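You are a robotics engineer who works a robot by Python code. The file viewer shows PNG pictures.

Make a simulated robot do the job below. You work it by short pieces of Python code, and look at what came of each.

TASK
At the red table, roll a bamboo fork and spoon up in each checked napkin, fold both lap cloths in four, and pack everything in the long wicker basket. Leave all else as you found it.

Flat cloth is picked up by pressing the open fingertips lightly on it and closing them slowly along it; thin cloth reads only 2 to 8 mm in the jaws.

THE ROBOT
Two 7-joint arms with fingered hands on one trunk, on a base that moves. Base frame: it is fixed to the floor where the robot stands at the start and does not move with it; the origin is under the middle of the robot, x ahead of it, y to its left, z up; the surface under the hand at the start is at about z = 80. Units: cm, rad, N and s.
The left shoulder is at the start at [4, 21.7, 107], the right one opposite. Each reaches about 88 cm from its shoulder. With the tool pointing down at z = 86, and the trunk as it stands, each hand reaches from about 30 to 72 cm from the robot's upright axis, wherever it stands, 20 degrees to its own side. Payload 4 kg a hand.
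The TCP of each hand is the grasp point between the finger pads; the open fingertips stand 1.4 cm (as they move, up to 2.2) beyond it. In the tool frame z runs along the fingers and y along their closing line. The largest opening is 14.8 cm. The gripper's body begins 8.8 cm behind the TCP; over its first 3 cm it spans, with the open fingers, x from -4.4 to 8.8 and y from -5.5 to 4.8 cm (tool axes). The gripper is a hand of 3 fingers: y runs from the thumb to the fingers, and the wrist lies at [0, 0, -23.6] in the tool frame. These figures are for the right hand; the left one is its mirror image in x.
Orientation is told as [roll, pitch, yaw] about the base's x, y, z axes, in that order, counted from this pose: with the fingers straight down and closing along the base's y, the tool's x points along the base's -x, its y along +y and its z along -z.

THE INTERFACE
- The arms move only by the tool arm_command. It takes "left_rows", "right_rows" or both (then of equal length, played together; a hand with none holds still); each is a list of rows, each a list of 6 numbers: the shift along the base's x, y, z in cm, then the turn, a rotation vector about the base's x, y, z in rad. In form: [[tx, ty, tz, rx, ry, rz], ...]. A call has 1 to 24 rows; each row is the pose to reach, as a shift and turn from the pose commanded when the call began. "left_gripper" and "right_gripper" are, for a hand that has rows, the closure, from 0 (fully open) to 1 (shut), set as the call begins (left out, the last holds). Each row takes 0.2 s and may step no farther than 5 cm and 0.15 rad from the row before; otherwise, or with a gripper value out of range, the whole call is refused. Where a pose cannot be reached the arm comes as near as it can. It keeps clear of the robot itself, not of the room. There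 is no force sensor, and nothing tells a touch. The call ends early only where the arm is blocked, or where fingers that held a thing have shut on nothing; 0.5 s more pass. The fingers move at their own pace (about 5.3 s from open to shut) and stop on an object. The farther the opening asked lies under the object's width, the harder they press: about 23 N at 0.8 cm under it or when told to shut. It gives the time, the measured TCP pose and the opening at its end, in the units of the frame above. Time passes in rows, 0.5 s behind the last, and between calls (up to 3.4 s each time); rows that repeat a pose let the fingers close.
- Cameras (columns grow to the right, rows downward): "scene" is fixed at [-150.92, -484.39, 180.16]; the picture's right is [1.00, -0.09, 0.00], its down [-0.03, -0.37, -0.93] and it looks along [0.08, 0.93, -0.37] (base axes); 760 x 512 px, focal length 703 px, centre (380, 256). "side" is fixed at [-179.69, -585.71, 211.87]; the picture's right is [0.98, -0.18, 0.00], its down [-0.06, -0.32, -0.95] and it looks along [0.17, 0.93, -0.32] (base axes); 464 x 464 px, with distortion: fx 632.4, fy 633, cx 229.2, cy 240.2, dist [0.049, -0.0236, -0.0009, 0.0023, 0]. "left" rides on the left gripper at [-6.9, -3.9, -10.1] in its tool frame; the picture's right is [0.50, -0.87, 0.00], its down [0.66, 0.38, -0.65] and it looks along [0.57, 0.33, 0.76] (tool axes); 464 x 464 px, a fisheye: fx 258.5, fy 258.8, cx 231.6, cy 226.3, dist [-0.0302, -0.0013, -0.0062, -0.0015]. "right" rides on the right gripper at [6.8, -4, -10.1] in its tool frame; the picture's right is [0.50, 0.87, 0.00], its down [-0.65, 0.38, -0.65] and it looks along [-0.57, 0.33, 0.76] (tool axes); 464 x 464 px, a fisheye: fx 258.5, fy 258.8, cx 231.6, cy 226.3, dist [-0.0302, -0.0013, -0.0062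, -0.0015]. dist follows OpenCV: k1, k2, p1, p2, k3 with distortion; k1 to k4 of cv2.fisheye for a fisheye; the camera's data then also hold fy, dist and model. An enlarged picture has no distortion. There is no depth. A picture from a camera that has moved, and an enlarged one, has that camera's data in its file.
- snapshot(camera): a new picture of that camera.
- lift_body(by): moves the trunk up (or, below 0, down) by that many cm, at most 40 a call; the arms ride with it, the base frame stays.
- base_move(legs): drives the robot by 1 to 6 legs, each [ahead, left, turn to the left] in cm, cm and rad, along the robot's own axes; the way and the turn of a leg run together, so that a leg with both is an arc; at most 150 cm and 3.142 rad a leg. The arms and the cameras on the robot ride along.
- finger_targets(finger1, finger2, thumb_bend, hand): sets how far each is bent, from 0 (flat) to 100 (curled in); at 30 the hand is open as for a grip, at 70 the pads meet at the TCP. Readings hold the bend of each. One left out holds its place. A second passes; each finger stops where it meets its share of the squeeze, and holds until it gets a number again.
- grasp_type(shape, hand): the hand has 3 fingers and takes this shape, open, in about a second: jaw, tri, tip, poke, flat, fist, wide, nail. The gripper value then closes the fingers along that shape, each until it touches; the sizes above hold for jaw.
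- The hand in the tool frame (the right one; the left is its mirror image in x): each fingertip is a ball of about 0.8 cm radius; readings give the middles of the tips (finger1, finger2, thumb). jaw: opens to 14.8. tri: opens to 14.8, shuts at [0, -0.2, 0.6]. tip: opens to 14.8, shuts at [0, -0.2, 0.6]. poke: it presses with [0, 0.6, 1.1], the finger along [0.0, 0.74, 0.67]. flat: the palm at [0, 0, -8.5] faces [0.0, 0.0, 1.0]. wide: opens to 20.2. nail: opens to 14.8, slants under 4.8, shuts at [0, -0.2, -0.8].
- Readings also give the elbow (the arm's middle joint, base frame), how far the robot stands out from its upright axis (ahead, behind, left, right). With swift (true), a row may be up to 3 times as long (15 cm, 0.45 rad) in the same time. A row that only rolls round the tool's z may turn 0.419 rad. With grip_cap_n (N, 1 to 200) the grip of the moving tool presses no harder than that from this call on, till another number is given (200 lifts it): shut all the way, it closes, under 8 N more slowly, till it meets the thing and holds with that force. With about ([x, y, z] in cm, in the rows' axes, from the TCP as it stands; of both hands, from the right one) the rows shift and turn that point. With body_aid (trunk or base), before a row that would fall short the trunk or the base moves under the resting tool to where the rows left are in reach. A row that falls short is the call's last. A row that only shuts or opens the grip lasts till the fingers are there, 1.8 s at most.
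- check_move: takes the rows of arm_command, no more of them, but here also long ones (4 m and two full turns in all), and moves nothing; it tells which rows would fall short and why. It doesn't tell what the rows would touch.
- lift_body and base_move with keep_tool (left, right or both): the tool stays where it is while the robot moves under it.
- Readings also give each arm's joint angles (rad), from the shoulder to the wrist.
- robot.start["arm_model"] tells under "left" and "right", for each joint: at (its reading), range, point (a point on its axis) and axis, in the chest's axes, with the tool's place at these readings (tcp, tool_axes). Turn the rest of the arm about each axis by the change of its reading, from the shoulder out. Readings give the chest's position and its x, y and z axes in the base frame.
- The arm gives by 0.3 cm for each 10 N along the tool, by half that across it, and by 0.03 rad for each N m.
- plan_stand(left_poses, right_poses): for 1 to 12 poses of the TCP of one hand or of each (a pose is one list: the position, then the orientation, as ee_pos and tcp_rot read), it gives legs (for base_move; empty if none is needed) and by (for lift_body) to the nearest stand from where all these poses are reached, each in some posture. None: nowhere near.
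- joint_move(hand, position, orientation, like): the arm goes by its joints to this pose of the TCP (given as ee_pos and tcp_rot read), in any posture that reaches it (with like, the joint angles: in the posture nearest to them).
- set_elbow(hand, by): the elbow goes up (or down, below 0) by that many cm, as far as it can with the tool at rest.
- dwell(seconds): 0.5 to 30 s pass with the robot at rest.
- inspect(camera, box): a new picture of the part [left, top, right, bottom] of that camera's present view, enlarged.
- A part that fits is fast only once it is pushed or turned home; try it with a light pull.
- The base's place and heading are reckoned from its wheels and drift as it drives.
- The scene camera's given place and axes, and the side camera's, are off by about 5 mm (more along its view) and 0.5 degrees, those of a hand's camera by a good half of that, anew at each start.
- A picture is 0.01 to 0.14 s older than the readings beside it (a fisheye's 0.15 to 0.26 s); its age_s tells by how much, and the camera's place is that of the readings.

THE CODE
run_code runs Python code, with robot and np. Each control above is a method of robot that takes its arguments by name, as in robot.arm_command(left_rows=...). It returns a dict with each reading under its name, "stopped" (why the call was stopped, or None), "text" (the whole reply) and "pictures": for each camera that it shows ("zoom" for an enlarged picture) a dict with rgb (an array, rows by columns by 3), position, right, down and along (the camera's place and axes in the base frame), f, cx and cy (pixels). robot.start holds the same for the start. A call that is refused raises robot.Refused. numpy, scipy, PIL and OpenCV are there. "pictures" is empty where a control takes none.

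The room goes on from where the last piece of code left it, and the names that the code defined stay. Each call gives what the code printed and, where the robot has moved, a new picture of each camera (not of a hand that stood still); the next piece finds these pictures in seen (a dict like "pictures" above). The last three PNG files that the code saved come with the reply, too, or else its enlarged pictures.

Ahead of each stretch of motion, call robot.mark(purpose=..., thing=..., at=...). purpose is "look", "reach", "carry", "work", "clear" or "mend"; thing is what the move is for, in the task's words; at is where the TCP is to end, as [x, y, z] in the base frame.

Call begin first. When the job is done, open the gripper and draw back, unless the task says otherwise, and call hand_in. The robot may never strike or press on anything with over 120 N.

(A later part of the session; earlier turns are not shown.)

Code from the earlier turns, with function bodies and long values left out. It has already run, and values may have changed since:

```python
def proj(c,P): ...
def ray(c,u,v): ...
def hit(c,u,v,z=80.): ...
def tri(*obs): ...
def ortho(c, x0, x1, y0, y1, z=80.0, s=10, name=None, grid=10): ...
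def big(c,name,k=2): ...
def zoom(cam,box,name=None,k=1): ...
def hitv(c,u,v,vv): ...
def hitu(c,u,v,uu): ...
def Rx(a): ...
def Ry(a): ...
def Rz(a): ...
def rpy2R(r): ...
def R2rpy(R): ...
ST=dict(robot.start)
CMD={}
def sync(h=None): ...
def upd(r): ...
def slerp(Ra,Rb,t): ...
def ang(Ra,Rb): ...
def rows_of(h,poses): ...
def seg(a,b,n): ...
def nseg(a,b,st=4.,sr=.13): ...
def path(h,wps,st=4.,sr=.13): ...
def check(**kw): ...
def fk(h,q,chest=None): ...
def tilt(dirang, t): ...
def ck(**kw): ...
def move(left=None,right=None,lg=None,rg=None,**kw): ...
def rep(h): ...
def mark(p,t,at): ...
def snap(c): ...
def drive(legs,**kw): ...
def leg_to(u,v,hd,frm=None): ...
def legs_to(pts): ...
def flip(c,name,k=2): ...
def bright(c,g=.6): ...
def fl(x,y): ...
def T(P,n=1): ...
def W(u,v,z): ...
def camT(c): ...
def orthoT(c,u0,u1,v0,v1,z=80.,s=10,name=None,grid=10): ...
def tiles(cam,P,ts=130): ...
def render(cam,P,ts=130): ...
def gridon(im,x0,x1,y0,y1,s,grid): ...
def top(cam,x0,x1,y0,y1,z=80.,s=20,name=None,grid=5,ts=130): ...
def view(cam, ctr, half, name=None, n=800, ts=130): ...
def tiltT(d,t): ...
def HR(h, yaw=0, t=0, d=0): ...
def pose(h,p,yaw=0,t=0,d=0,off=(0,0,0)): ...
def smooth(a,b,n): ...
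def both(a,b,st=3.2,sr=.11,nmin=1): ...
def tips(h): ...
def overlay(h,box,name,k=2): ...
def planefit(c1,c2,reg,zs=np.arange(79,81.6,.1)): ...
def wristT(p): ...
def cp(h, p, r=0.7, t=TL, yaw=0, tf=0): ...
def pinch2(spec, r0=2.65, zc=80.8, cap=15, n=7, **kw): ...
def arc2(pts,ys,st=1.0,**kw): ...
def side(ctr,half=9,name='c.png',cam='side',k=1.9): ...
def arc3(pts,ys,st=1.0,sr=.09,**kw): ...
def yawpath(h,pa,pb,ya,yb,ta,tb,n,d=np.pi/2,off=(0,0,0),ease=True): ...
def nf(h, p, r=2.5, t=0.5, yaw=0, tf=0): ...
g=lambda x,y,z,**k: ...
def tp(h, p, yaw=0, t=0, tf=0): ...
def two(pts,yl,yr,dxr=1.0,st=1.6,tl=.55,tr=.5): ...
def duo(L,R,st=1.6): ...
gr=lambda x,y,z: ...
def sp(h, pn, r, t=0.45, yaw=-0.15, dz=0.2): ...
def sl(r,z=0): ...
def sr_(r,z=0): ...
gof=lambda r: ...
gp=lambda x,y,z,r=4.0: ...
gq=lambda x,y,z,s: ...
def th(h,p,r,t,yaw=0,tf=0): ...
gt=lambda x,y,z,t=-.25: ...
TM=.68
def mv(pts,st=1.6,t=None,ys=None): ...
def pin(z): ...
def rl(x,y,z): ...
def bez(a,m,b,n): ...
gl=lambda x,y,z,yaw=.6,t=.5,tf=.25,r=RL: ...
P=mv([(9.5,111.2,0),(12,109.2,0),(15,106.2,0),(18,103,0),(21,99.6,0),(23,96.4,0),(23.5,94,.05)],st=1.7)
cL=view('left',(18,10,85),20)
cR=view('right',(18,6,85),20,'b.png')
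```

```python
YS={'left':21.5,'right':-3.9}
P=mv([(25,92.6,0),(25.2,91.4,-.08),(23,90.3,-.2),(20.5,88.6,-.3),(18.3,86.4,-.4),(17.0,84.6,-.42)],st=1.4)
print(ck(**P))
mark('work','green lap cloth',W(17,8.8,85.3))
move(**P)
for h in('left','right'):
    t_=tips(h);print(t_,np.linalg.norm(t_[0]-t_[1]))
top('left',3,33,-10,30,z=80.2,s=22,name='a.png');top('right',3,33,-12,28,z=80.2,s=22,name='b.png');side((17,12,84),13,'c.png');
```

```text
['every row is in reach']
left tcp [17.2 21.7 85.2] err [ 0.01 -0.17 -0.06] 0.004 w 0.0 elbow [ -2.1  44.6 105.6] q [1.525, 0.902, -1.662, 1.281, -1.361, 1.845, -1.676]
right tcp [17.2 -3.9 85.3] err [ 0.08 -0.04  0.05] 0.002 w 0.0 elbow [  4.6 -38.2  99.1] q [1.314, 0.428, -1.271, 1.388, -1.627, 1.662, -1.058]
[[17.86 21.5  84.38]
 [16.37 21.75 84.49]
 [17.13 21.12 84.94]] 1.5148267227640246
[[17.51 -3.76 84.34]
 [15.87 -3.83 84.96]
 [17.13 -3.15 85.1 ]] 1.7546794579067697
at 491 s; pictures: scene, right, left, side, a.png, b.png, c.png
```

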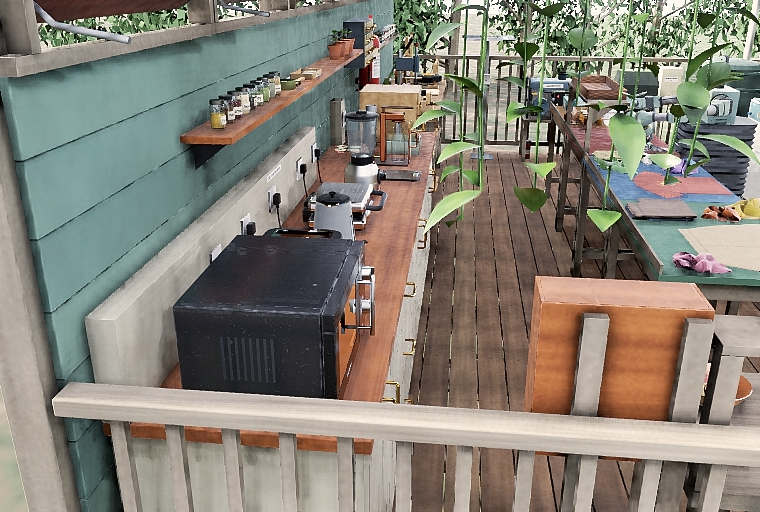

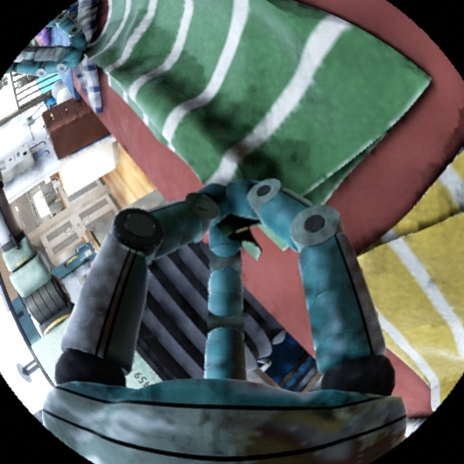

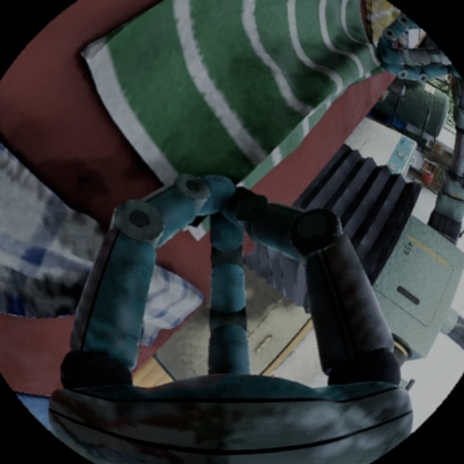

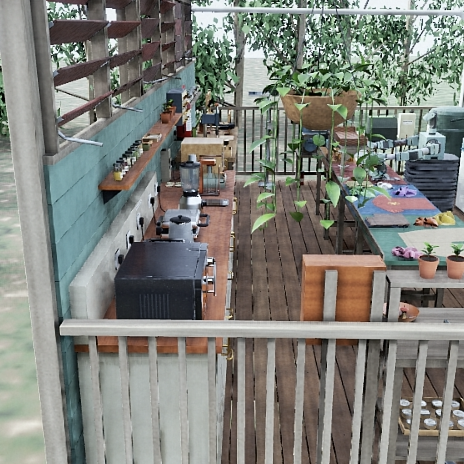

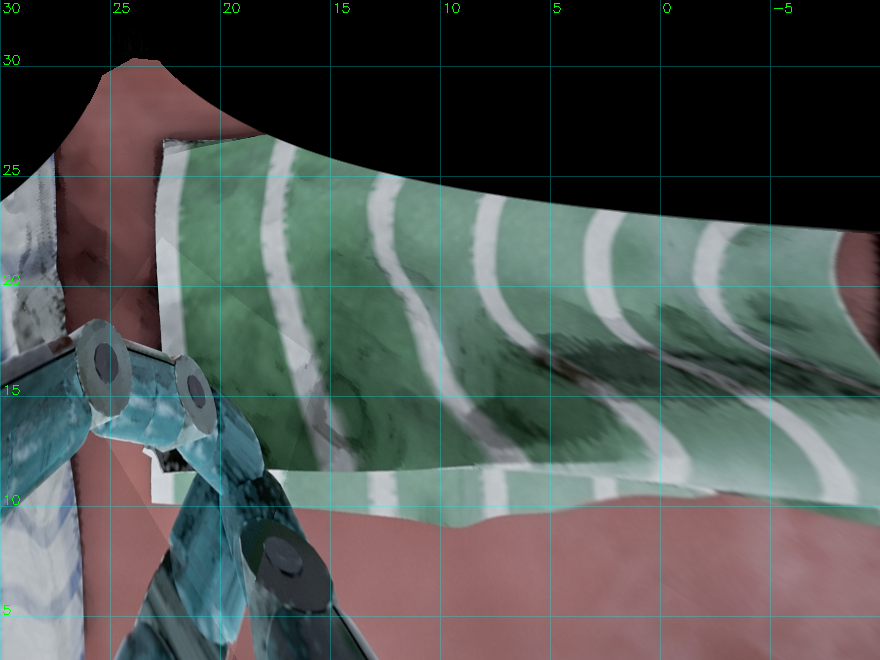

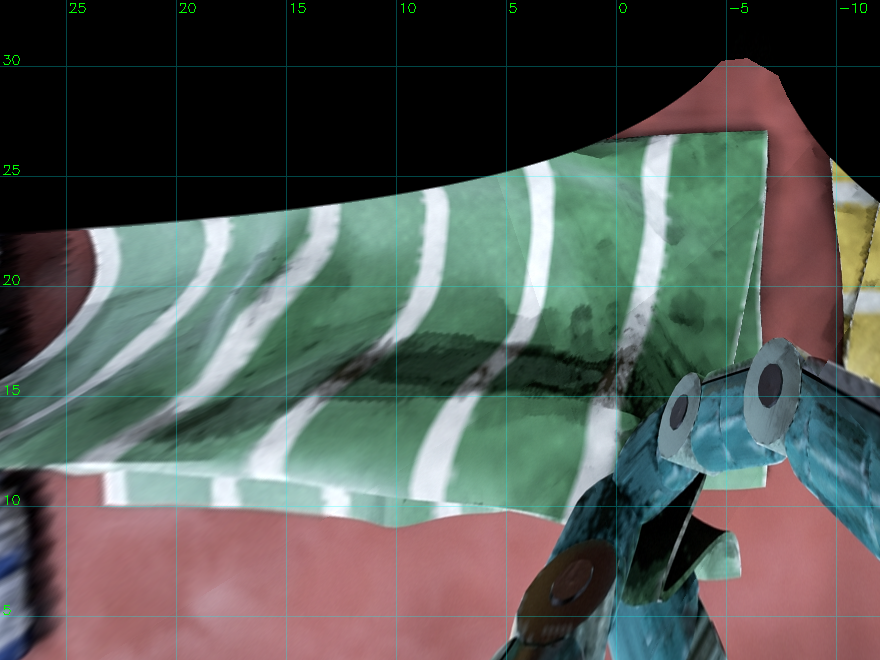

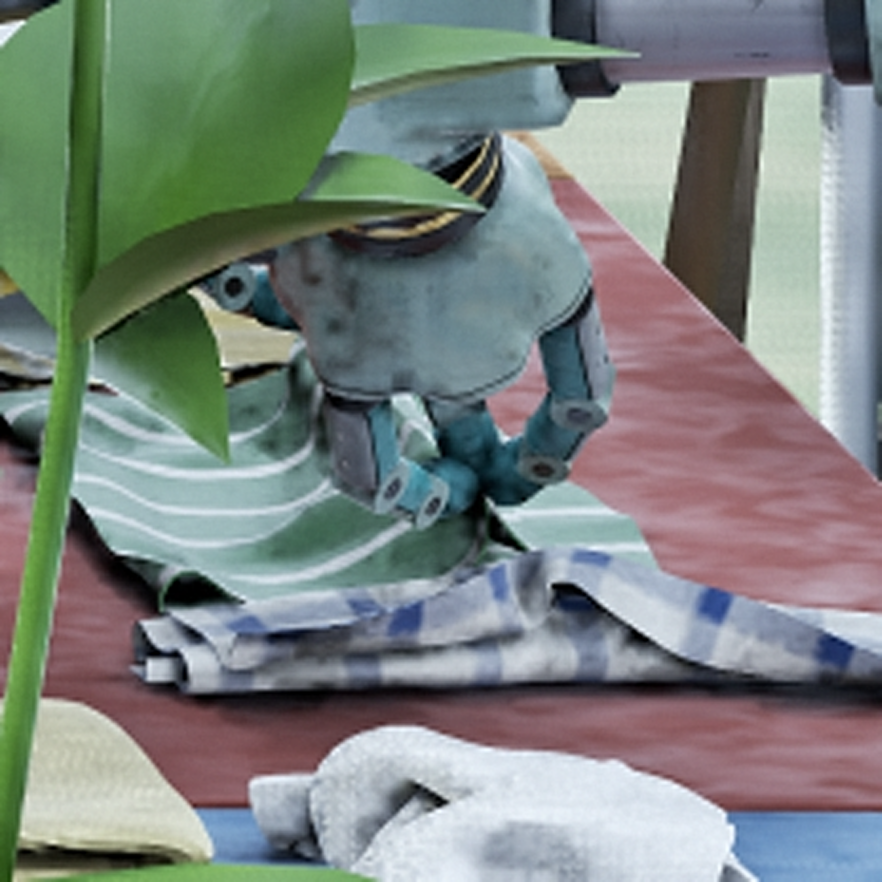

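```python
side((15,21,83),7,'a.png');side((15,15,83),9,'b.png',cam='scene');view('left',(15,21,82.5),6,'c.png');
```

```text
at 491 s; pictures: a.png, b.png, c.png
```

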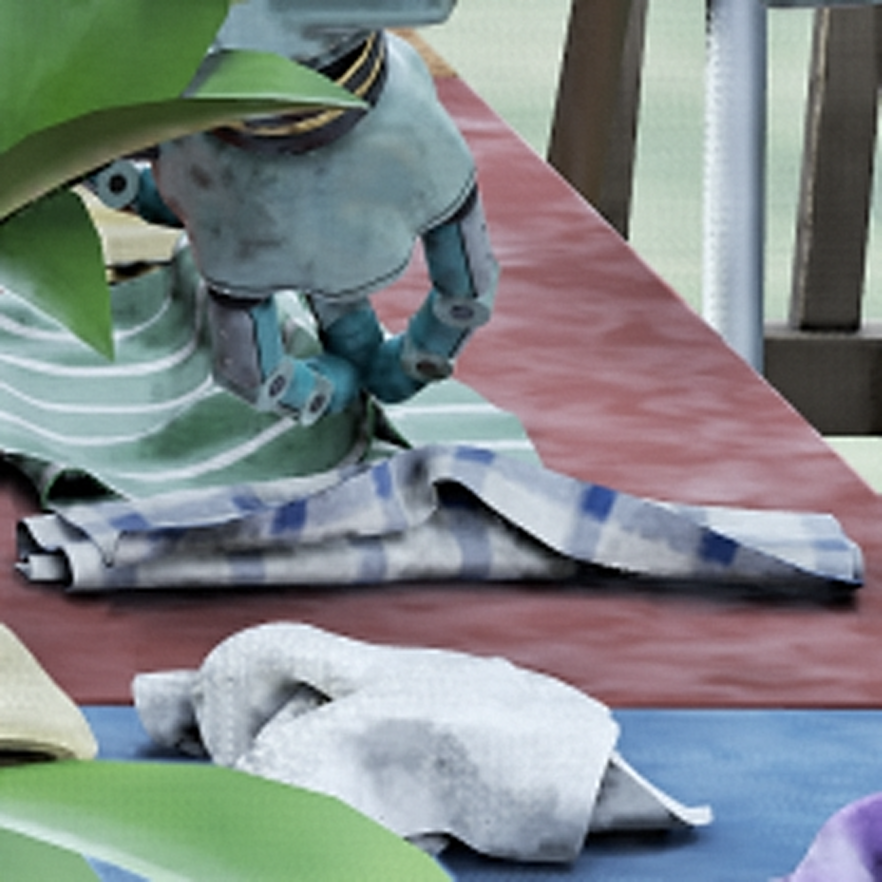

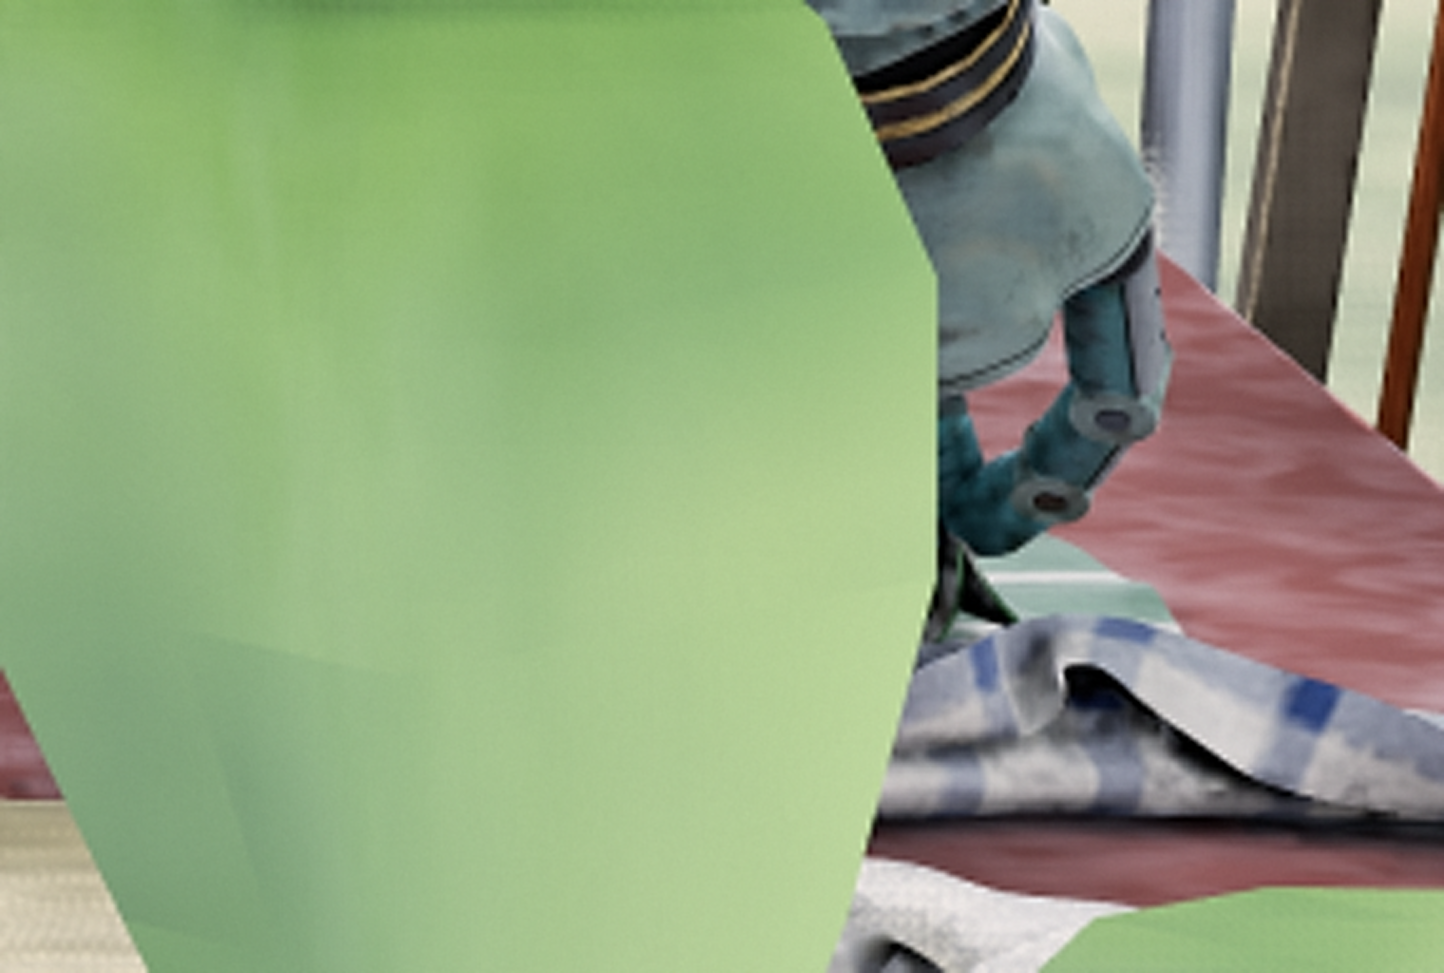

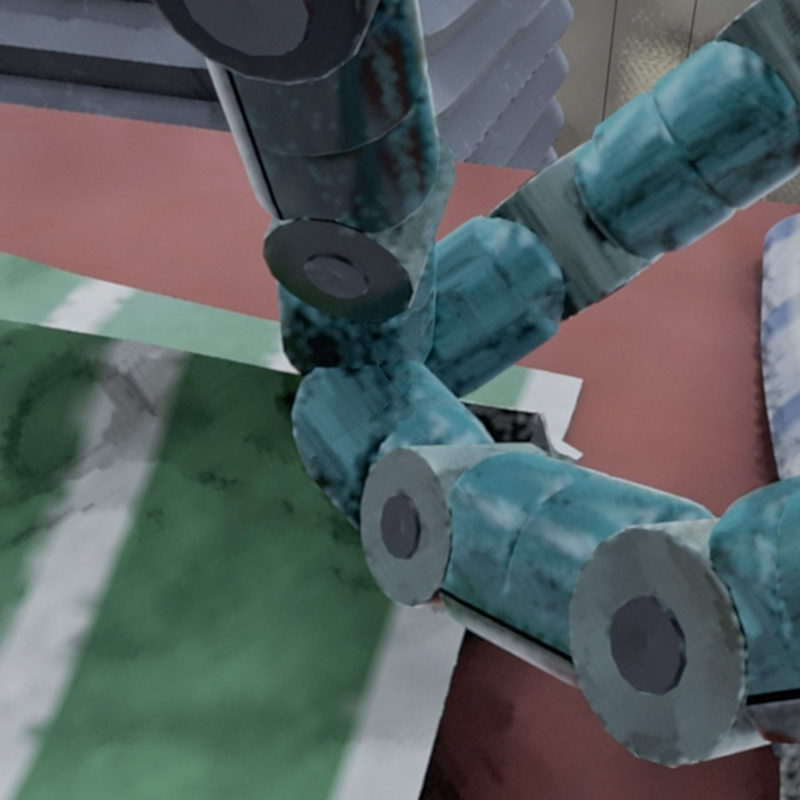

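```python
view('right',(15,15,83),11,'a.png');view('left',(15,0,83),11,'b.png');view('right',(15,-4,82.5),6,'c.png');
```

```text
at 491 s; pictures: a.png, b.png, c.png
```

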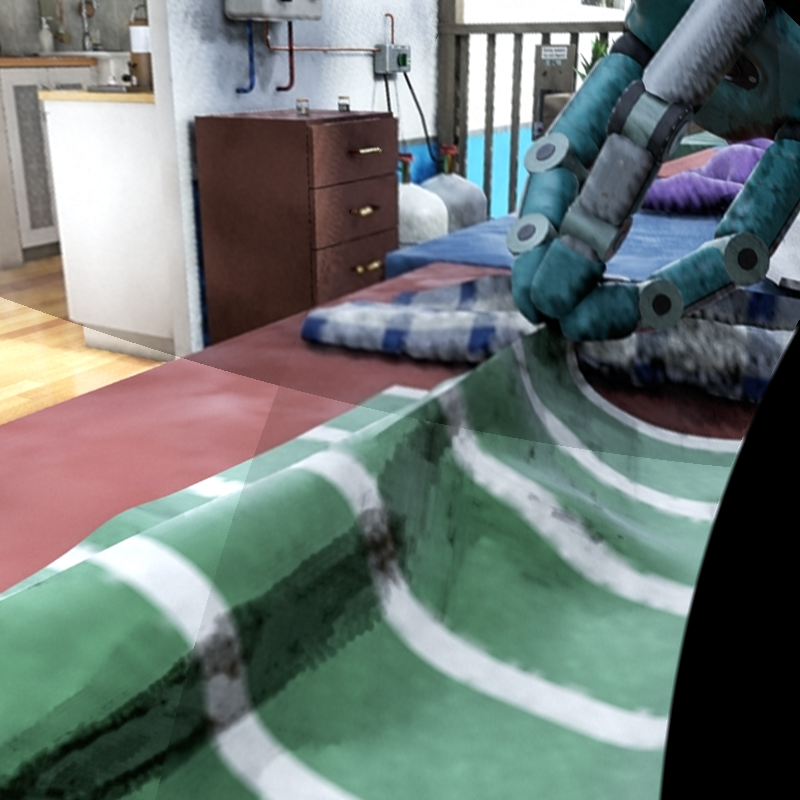

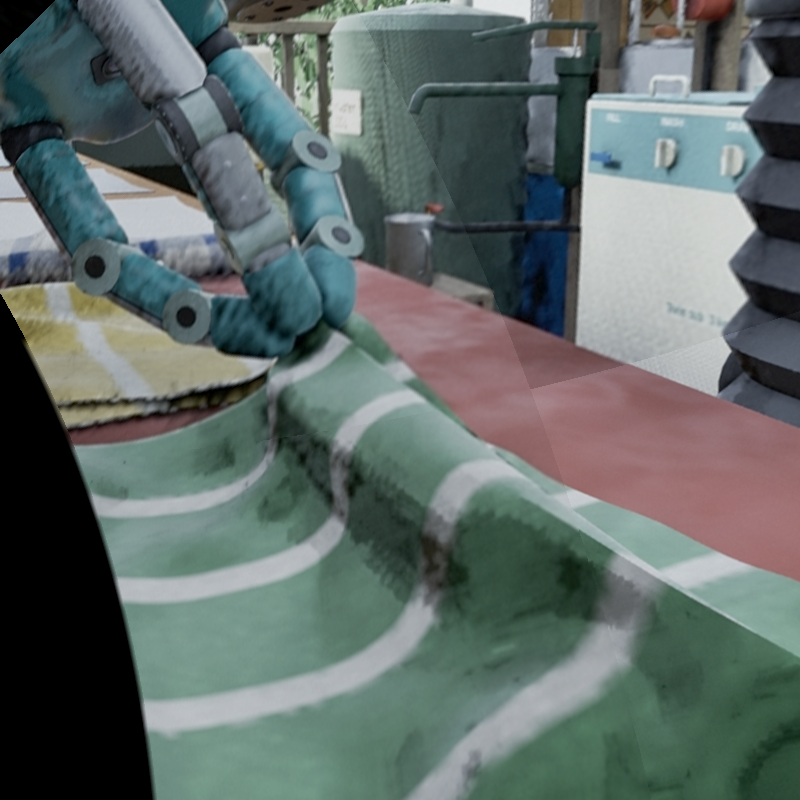

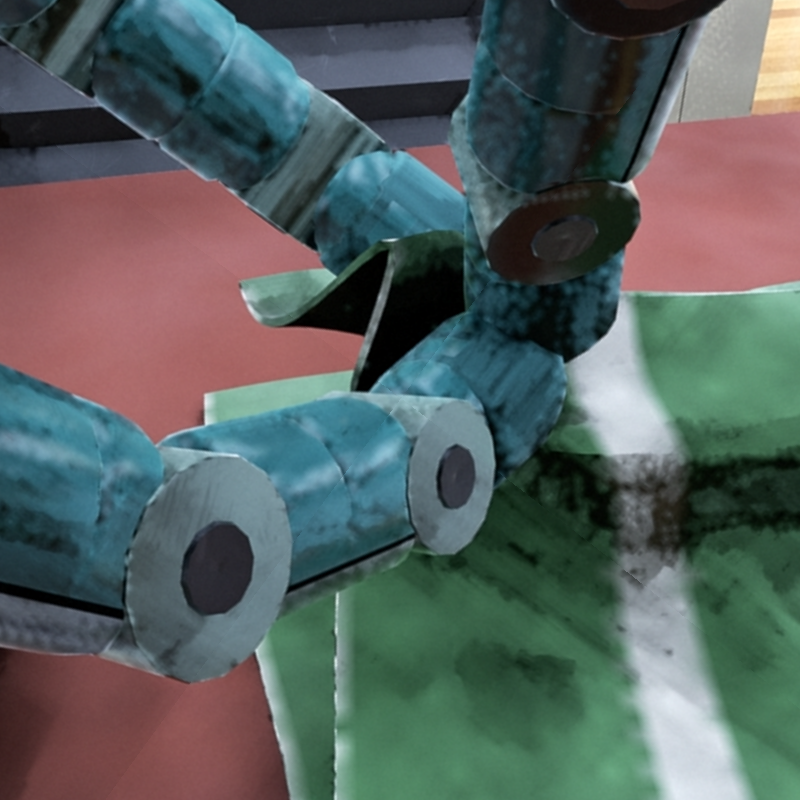

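```python
P=mv([(17.6,83.8,-.4),(18.1,82.8,-.32),(17.6,82.25,-.25),(16.2,82.15,-.22),(14.8,82.15,-.2)],st=1.0)
mark('work','green lap cloth',W(14.8,8.8,82.9))
move(**P)
for h in('left','right'):
    t_=tips(h);print(t_,np.linalg.norm(t_[0]-t_[1]))
top('left',3,33,-10,30,z=80.2,s=22,name='a.png');top('right',3,33,-12,28,z=80.2,s=22,name='b.png');side((15,12,83),10,'c.png');
```

```text
left tcp [14.9 21.7 82.9] err [-0.03 -0.16  0.01] 0.006 w 0.0 elbow [ -6.7  48.3 104.4] q [1.445, 1.063, -1.58, 1.585, -1.382, 1.527, -1.541]
right tcp [14.9 -3.9 82.9] err [ 0.03 -0.05  0.05] 0.004 w 0.0 elbow [  2.6 -41.5  97. ] q [1.236, 0.527, -1.255, 1.688, -1.775, 1.445, -0.895]
[[15.72 21.5  82.19]
 [14.38 21.85 82.01]
 [14.88 21.11 82.58]] 1.3966030216206744
[[15.4  -3.73 82.02]
 [13.67 -3.8  82.26]
 [14.86 -3.12 82.68]] 1.7479702514631095
at 507 s; pictures: scene, right, left, side, a.png, b.png, c.png
```

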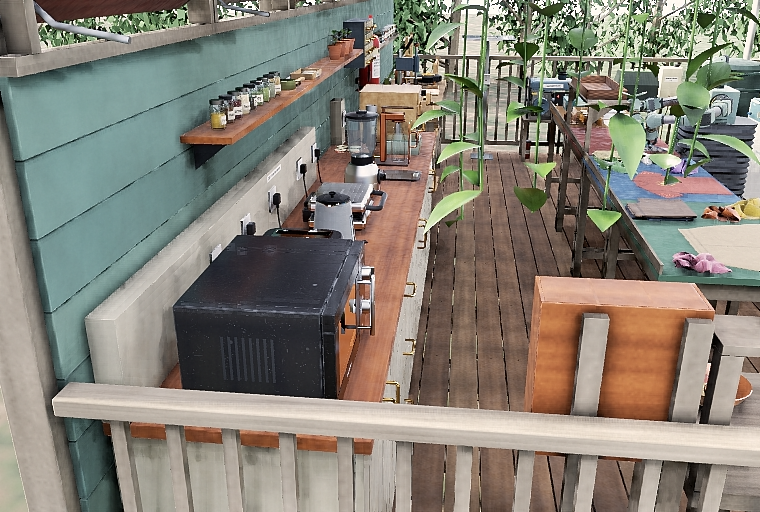

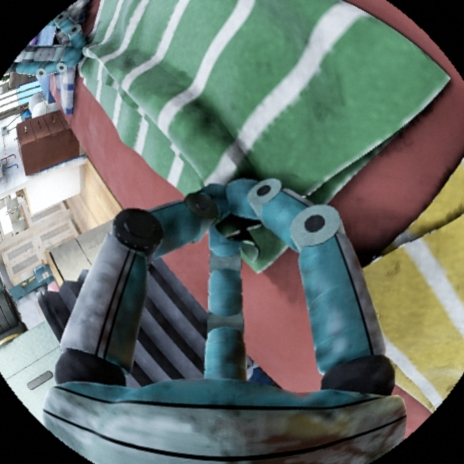

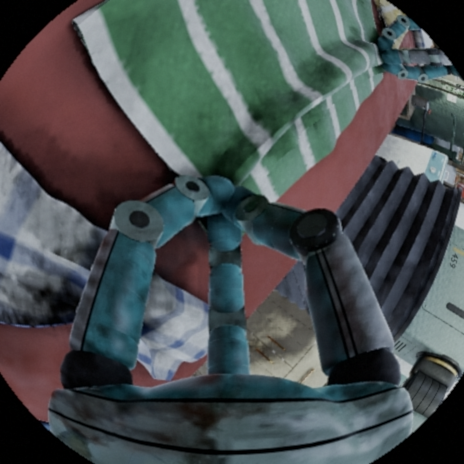

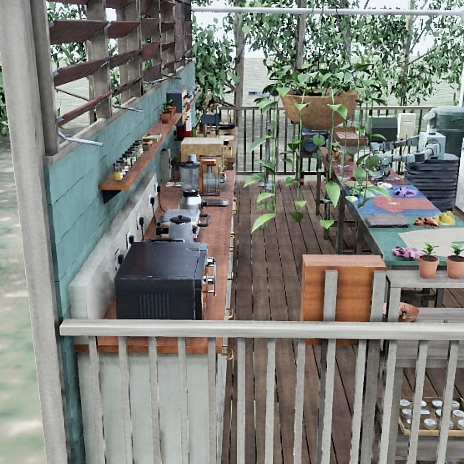

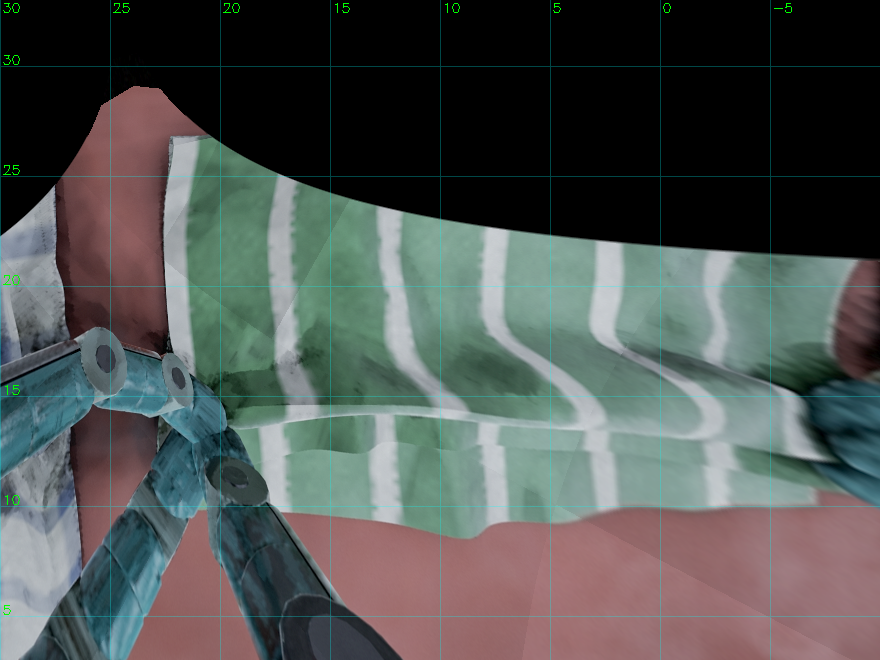

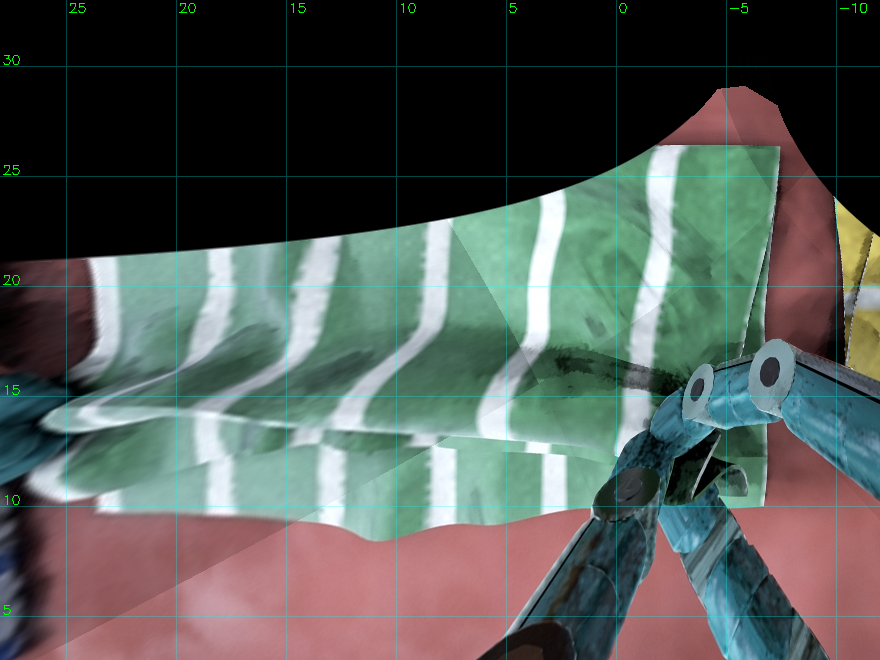

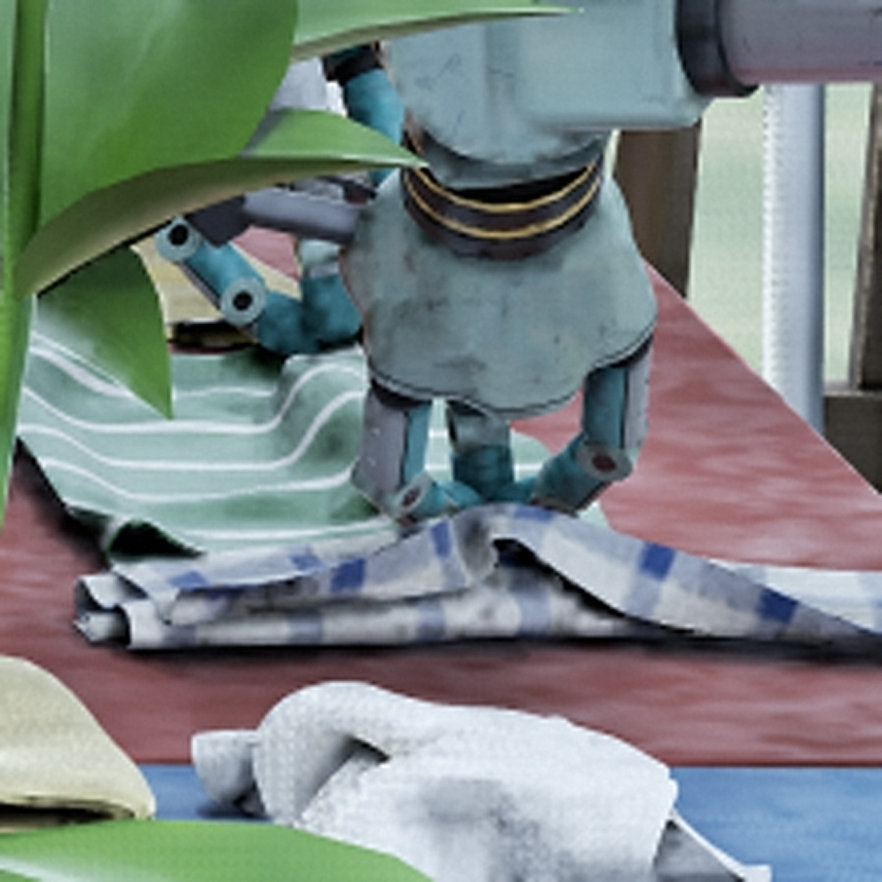

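```python
mark('work','green lap cloth',W(13.4,8.8,82))
P=mv([(14.8,81.5,-.08),(14.8,81.08,0)],st=.6)
move(**P)
n=7
O_={h:[cp(h,(15.5-r*.866,YS[h],81.05),r,t=TM) for r in .8+1.8*np.arange(1,n+1)/n] for h in YS}
move(**O_,lg=gof(2.6),rg=gof(2.6))
print(tips('left'),tips('right'))
mark('clear','green lap cloth',W(13.3,8.8,87))
U_={h:path(h,[(*cp(h,(13.25,YS[h],82.5),2.6,t=TM),1.4),(*cp(h,(14,YS[h],87.5),2.6,t=.55,tf=.1),2.5)]) for h in YS}
move(**U_)
top('left',3,33,-10,30,z=80.3,s=22,name='a.png');top('right',3,33,-12,28,z=80.3,s=22,name='b.png');side((17,10,82),12,'c.png');
```

```text
left tcp [14.7 21.7 82. ] err [ 0.07 -0.2   0.18] 0.001 w 0.0 elbow [ -9.6  50.1 104.3] q [1.421, 1.155, -1.578, 1.749, -1.398, 1.276, -1.499]
right tcp [14.7 -3.9 82. ] err [ 0.08 -0.11  0.25] 0.005 w 0.0 elbow [  1.5 -43.1  96.3] q [1.206, 0.574, -1.264, 1.847, -1.934, 1.319, -0.805]
left tcp [13.3 21.1 82.5] err [-0.06 -0.19  0.14] 0.007 w 3.51 elbow [-10.5  50.6 104.4] q [1.422, 1.185, -1.571, 1.829, -1.417, 1.248, -1.435]
right tcp [13.2 -3.2 82.5] err [ 0.08 -0.04  0.15] 0.003 w 3.67 elbow [  1.4 -43.1  96.3] q [1.206, 0.576, -1.265, 1.913, -1.969, 1.319, -0.733]
[[15.7  21.6  81.14]
 [10.75 21.73 81.  ]
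 [13.27 18.62 83.65]] [[15.49 -3.93 81.19]
 [10.79 -3.95 80.97]
 [13.23 -0.88 83.68]]
left tcp [13.9 20.9 88.7] err [-0.02 -0.2  -0.03] 0.008 w 3.48 elbow [-10.1  50.5 107.4] q [1.599, 1.178, -1.543, 1.939, -1.597, 1.388, -1.265]
right tcp [13.8 -3.1 88.7] err [ 0.06 -0.05  0.01] 0.005 w 3.75 elbow [  3.8 -41.5 102.7] q [1.419, 0.525, -1.3, 1.965, -2.04, 1.475, -0.63]
at 513 s; pictures: scene, right, left, side, a.png, b.png, c.png
```

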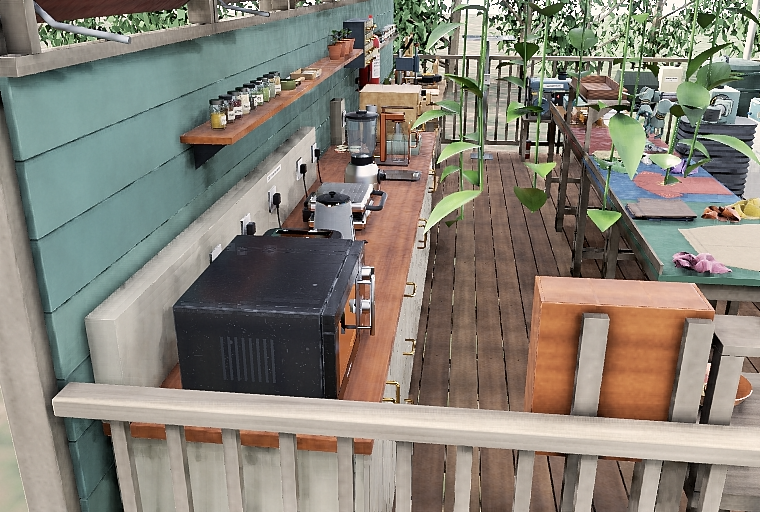

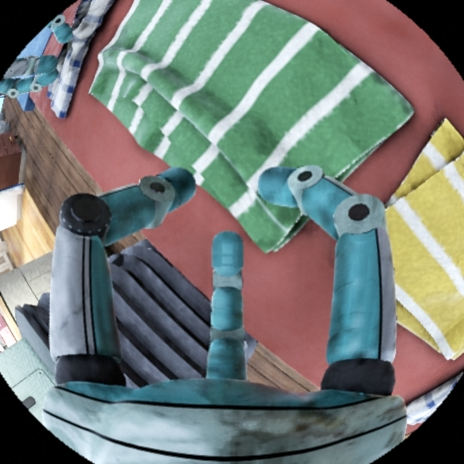

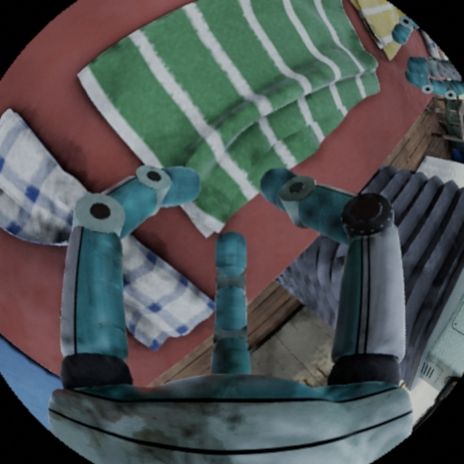

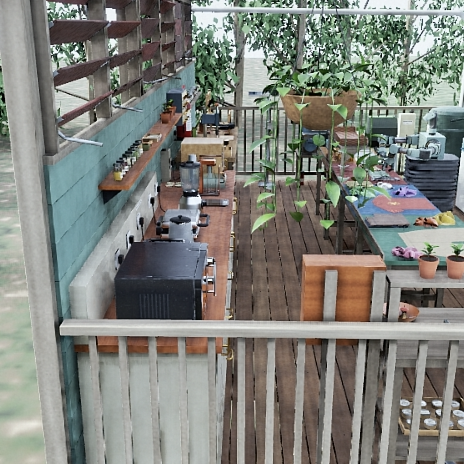

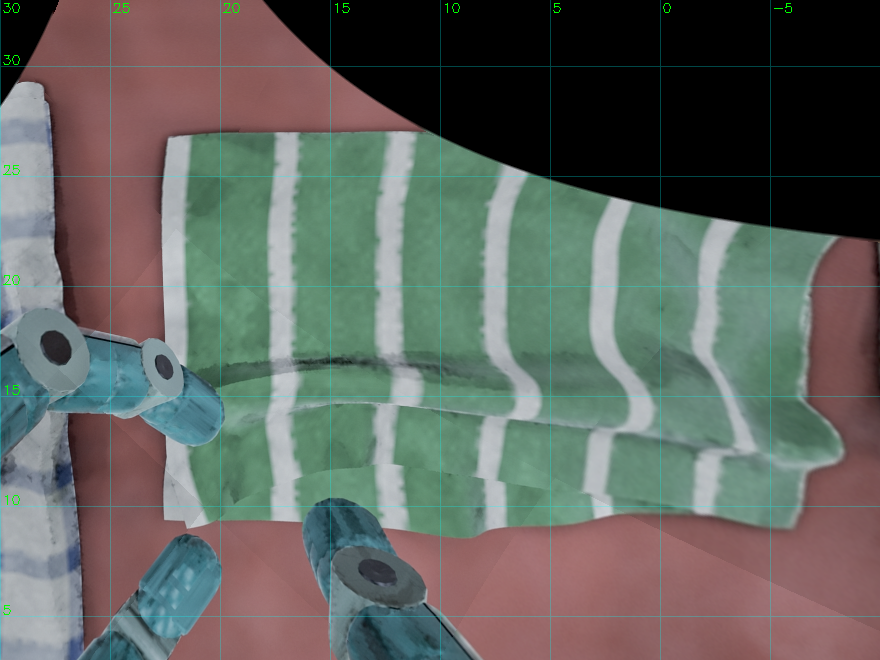

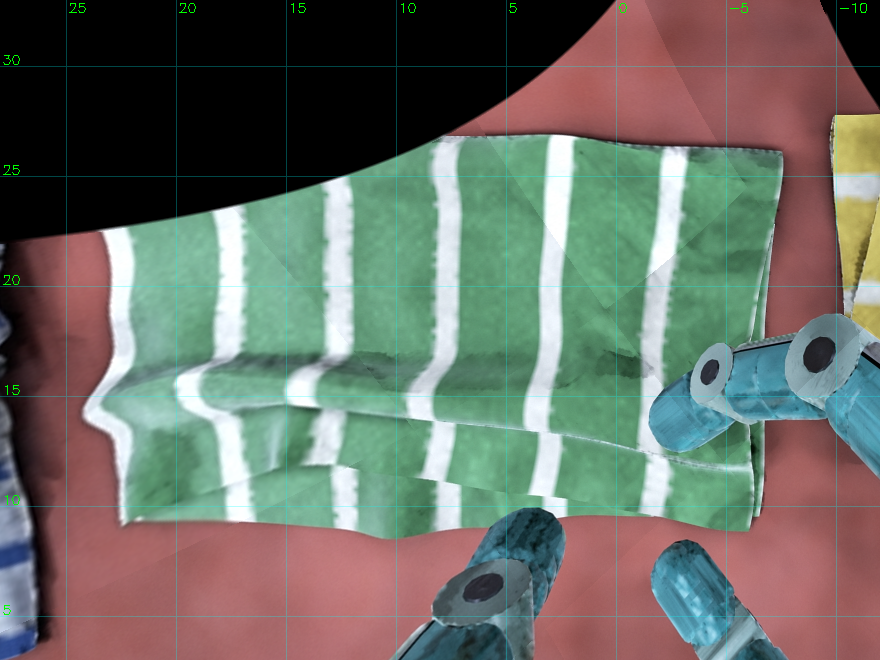

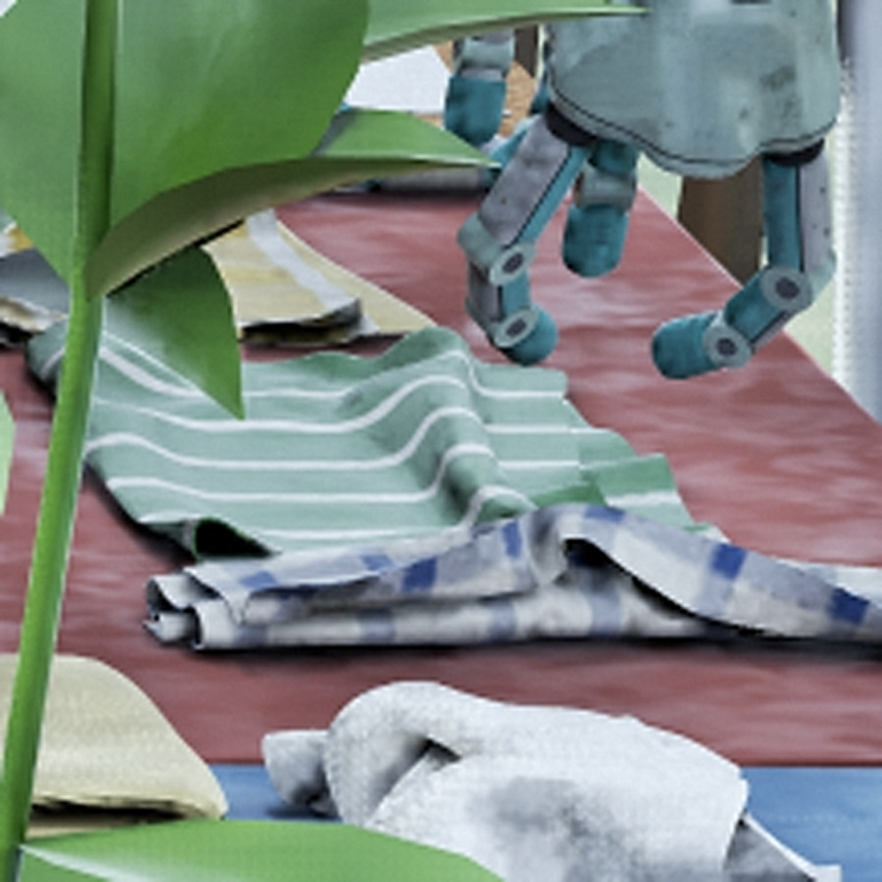

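```python
mark('work','green lap cloth',W(13.7,10.5,82.5))
a=cp('left',(15.15,11,81.03),2.6,t=.6)
L=bez(CMD['left'],cp('left',(14.8,14,85.3),2.6,t=.58,tf=.03),(a[0]+[0,0,.9],a[1]),6)+seg((a[0]+[0,0,.9],a[1]),a,2)
R_=smooth(CMD['right'],cp('right',(18,-10,90),2.6,t=.68),8)
move(left=L,right=R_)
print(tips('left'))
n=6
L=[cp('left',(17.4-r*.866,11,81.03),r,t=.6) for r in 2.6+1.6*np.arange(1,n+1)/n]
move(left=L,lg=gof(4.2))
print(tips('left'))
print([l for l in ST['text'].split('\n') if 'allow' in l])
top('left',3,33,-10,30,z=80.3,s=22,name='a.png');top('right',3,33,-12,28,z=80.3,s=22,name='b.png');side((17,10,82),12,'c.png');
```

```text
left tcp [15.1 10.4 82.2] err [ 0.04 -0.13 -0.01] 0.002 w 3.59 elbow [ -2.8  45.2 104. ] q [1.449, 0.927, -1.569, 1.892, -1.63, 1.192, -1.028]
right tcp [18.  -9.3 91.3] err [ 0.02 -0.02  0.05] 0.006 w 3.75 elbow [  1.3 -45.6 102.5] q [1.389, 0.654, -1.204, 1.751, -1.765, 1.491, -0.977]
[[17.28 11.16 81.07]
 [12.79 11.04 80.99]
 [15.09  7.85 83.23]]
left tcp [13.8  9.8 82.9] err [-0.06 -0.21  0.23] 0.005 w 6.99 elbow [ -3.1  45.4 104.3] q [1.457, 0.937, -1.564, 1.953, -1.655, 1.189, -0.965]
[[17.65 11.33 81.11]
 [ 9.8  11.26 81.11]
 [13.79  6.01 84.77]]
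["left joints allow a turn about the tool's z of: [1.92, -4.014]"]
at 518 s; pictures: scene, right, left, side, a.png, b.png, c.png
```

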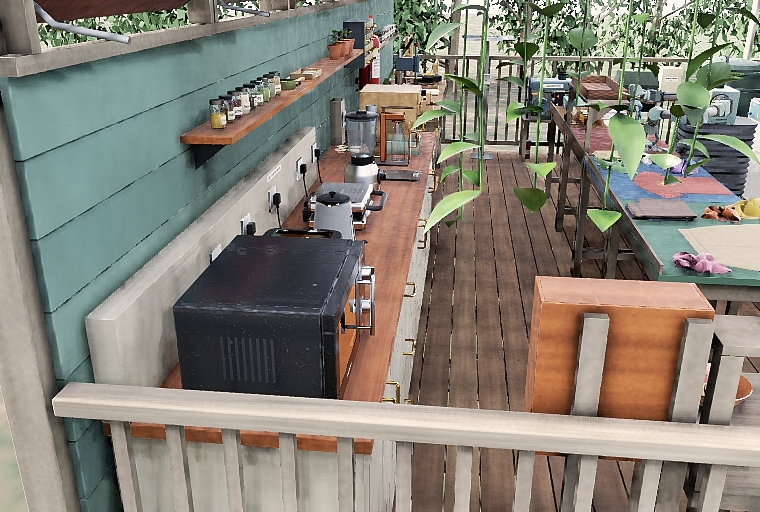

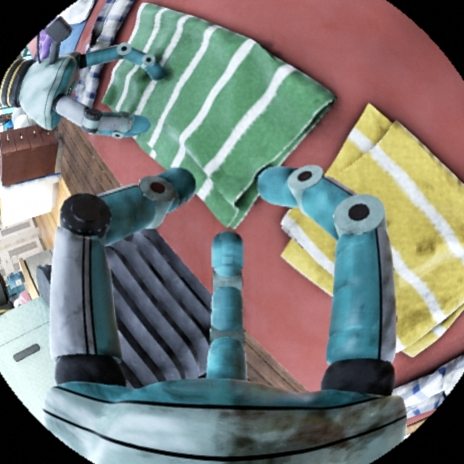

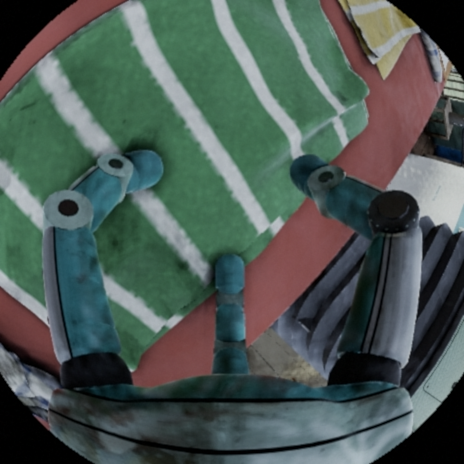

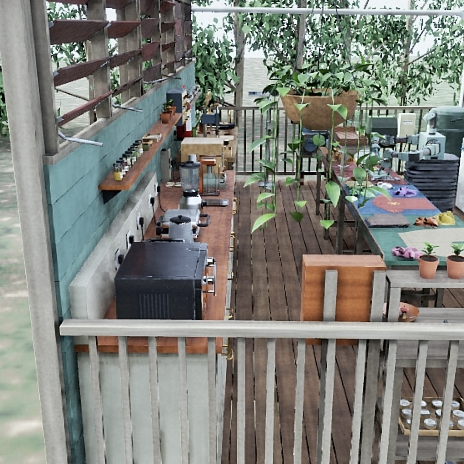

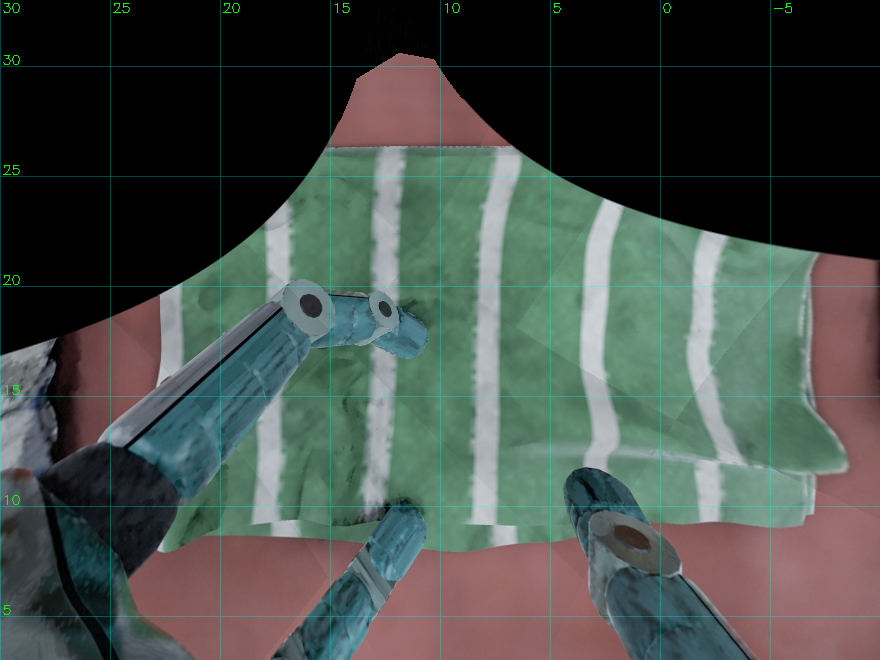

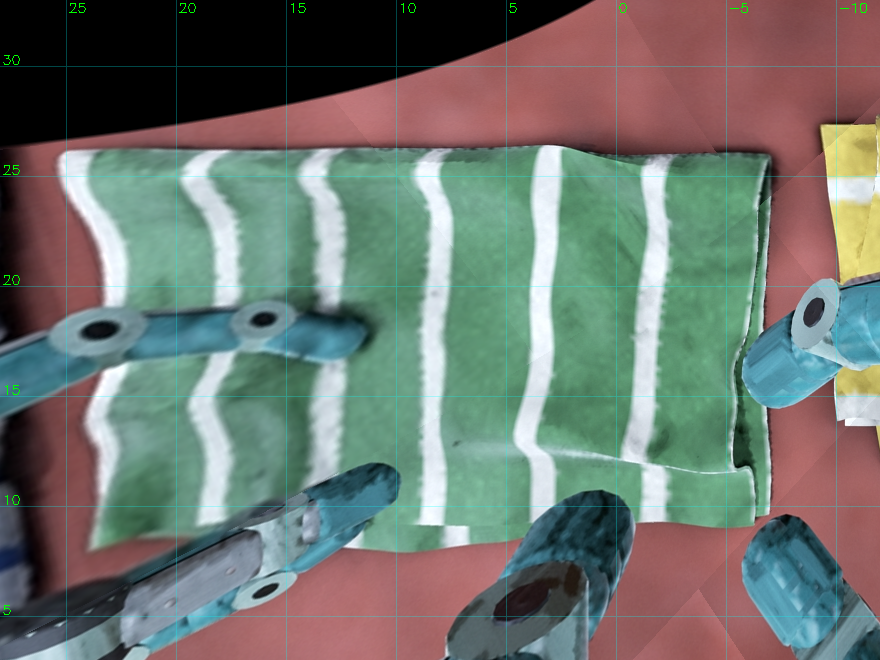

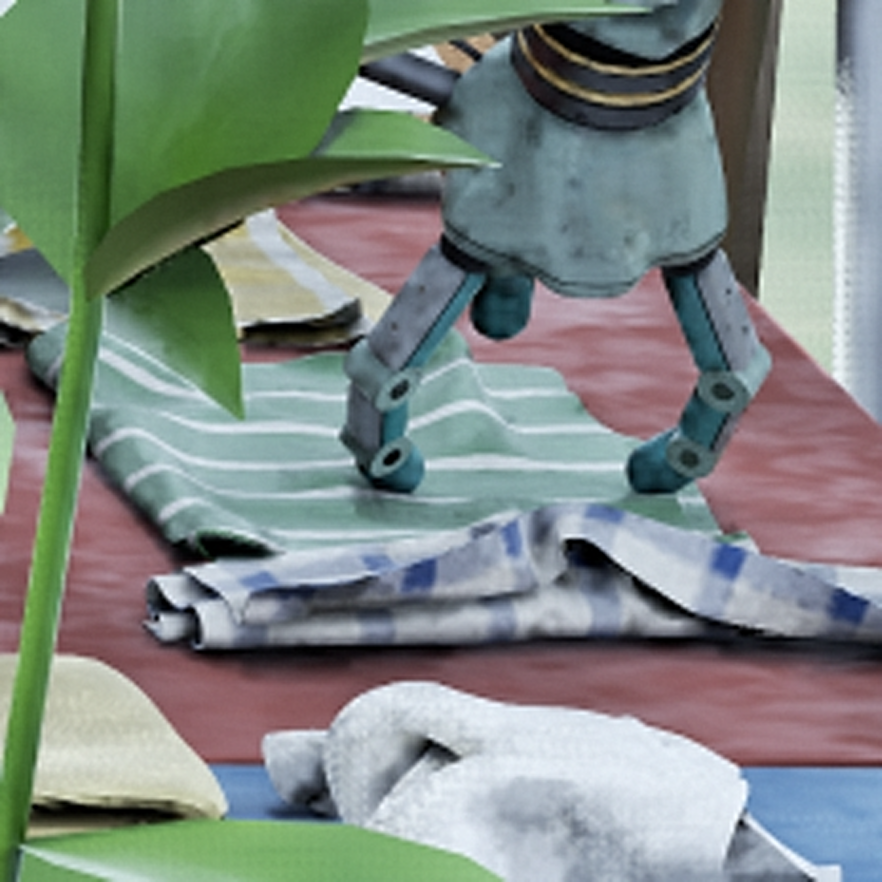

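```python
mark('work','green lap cloth',W(18,8.3,81.5))
a=tp('left',(17.5,7.8,80.88))
L=[cp('left',(13.8,11,82),4.2,t=.6)]
L+=smooth(L[0],tp('left',(17.5,7.8,82.9)),7)
L+=seg(L[-1],(a[0]+[0,0,.7],a[1]),1)+seg((a[0]+[0,0,.7],a[1]),a,2)
n=14
S=[(lambda x:.5*x+.5*(3*x*x-2*x**3))((i+1)/n) for i in range(n)]
L2=[tp('left',(17.5+.7*s,7.8+.4*min(1,3*s),80.85),yaw=1.6*s) for s in S]
move(left=L[:1])
move(left=L[1:],lg=gof(6.1))
print(tips('left'))
print(ck(left=L2))
top('right',3,33,-12,28,z=80.3,s=22,name='b.png');
```

```text
left tcp [13.7  9.7 83.6] err [ 0.07 -0.15 -0.11] 0.003 w 6.75 elbow [ -3.1  45.4 104.6] q [1.468, 0.937, -1.559, 1.957, -1.646, 1.201, -0.962]
left tcp [17.4  7.9 81.6] err [ 0.02 -0.13  0.16] 0.005 w 10.56 elbow [  5.9  32.7 111.1] q [1.721, 0.504, -1.847, 1.758, -1.958, 1.613, -0.805]
[[22.76 10.9  80.98]
 [12.17 10.98 81.06]
 [17.34  1.92 81.01]]
['every row is in reach']
at 521 s; pictures: scene, left, side, b.png
```

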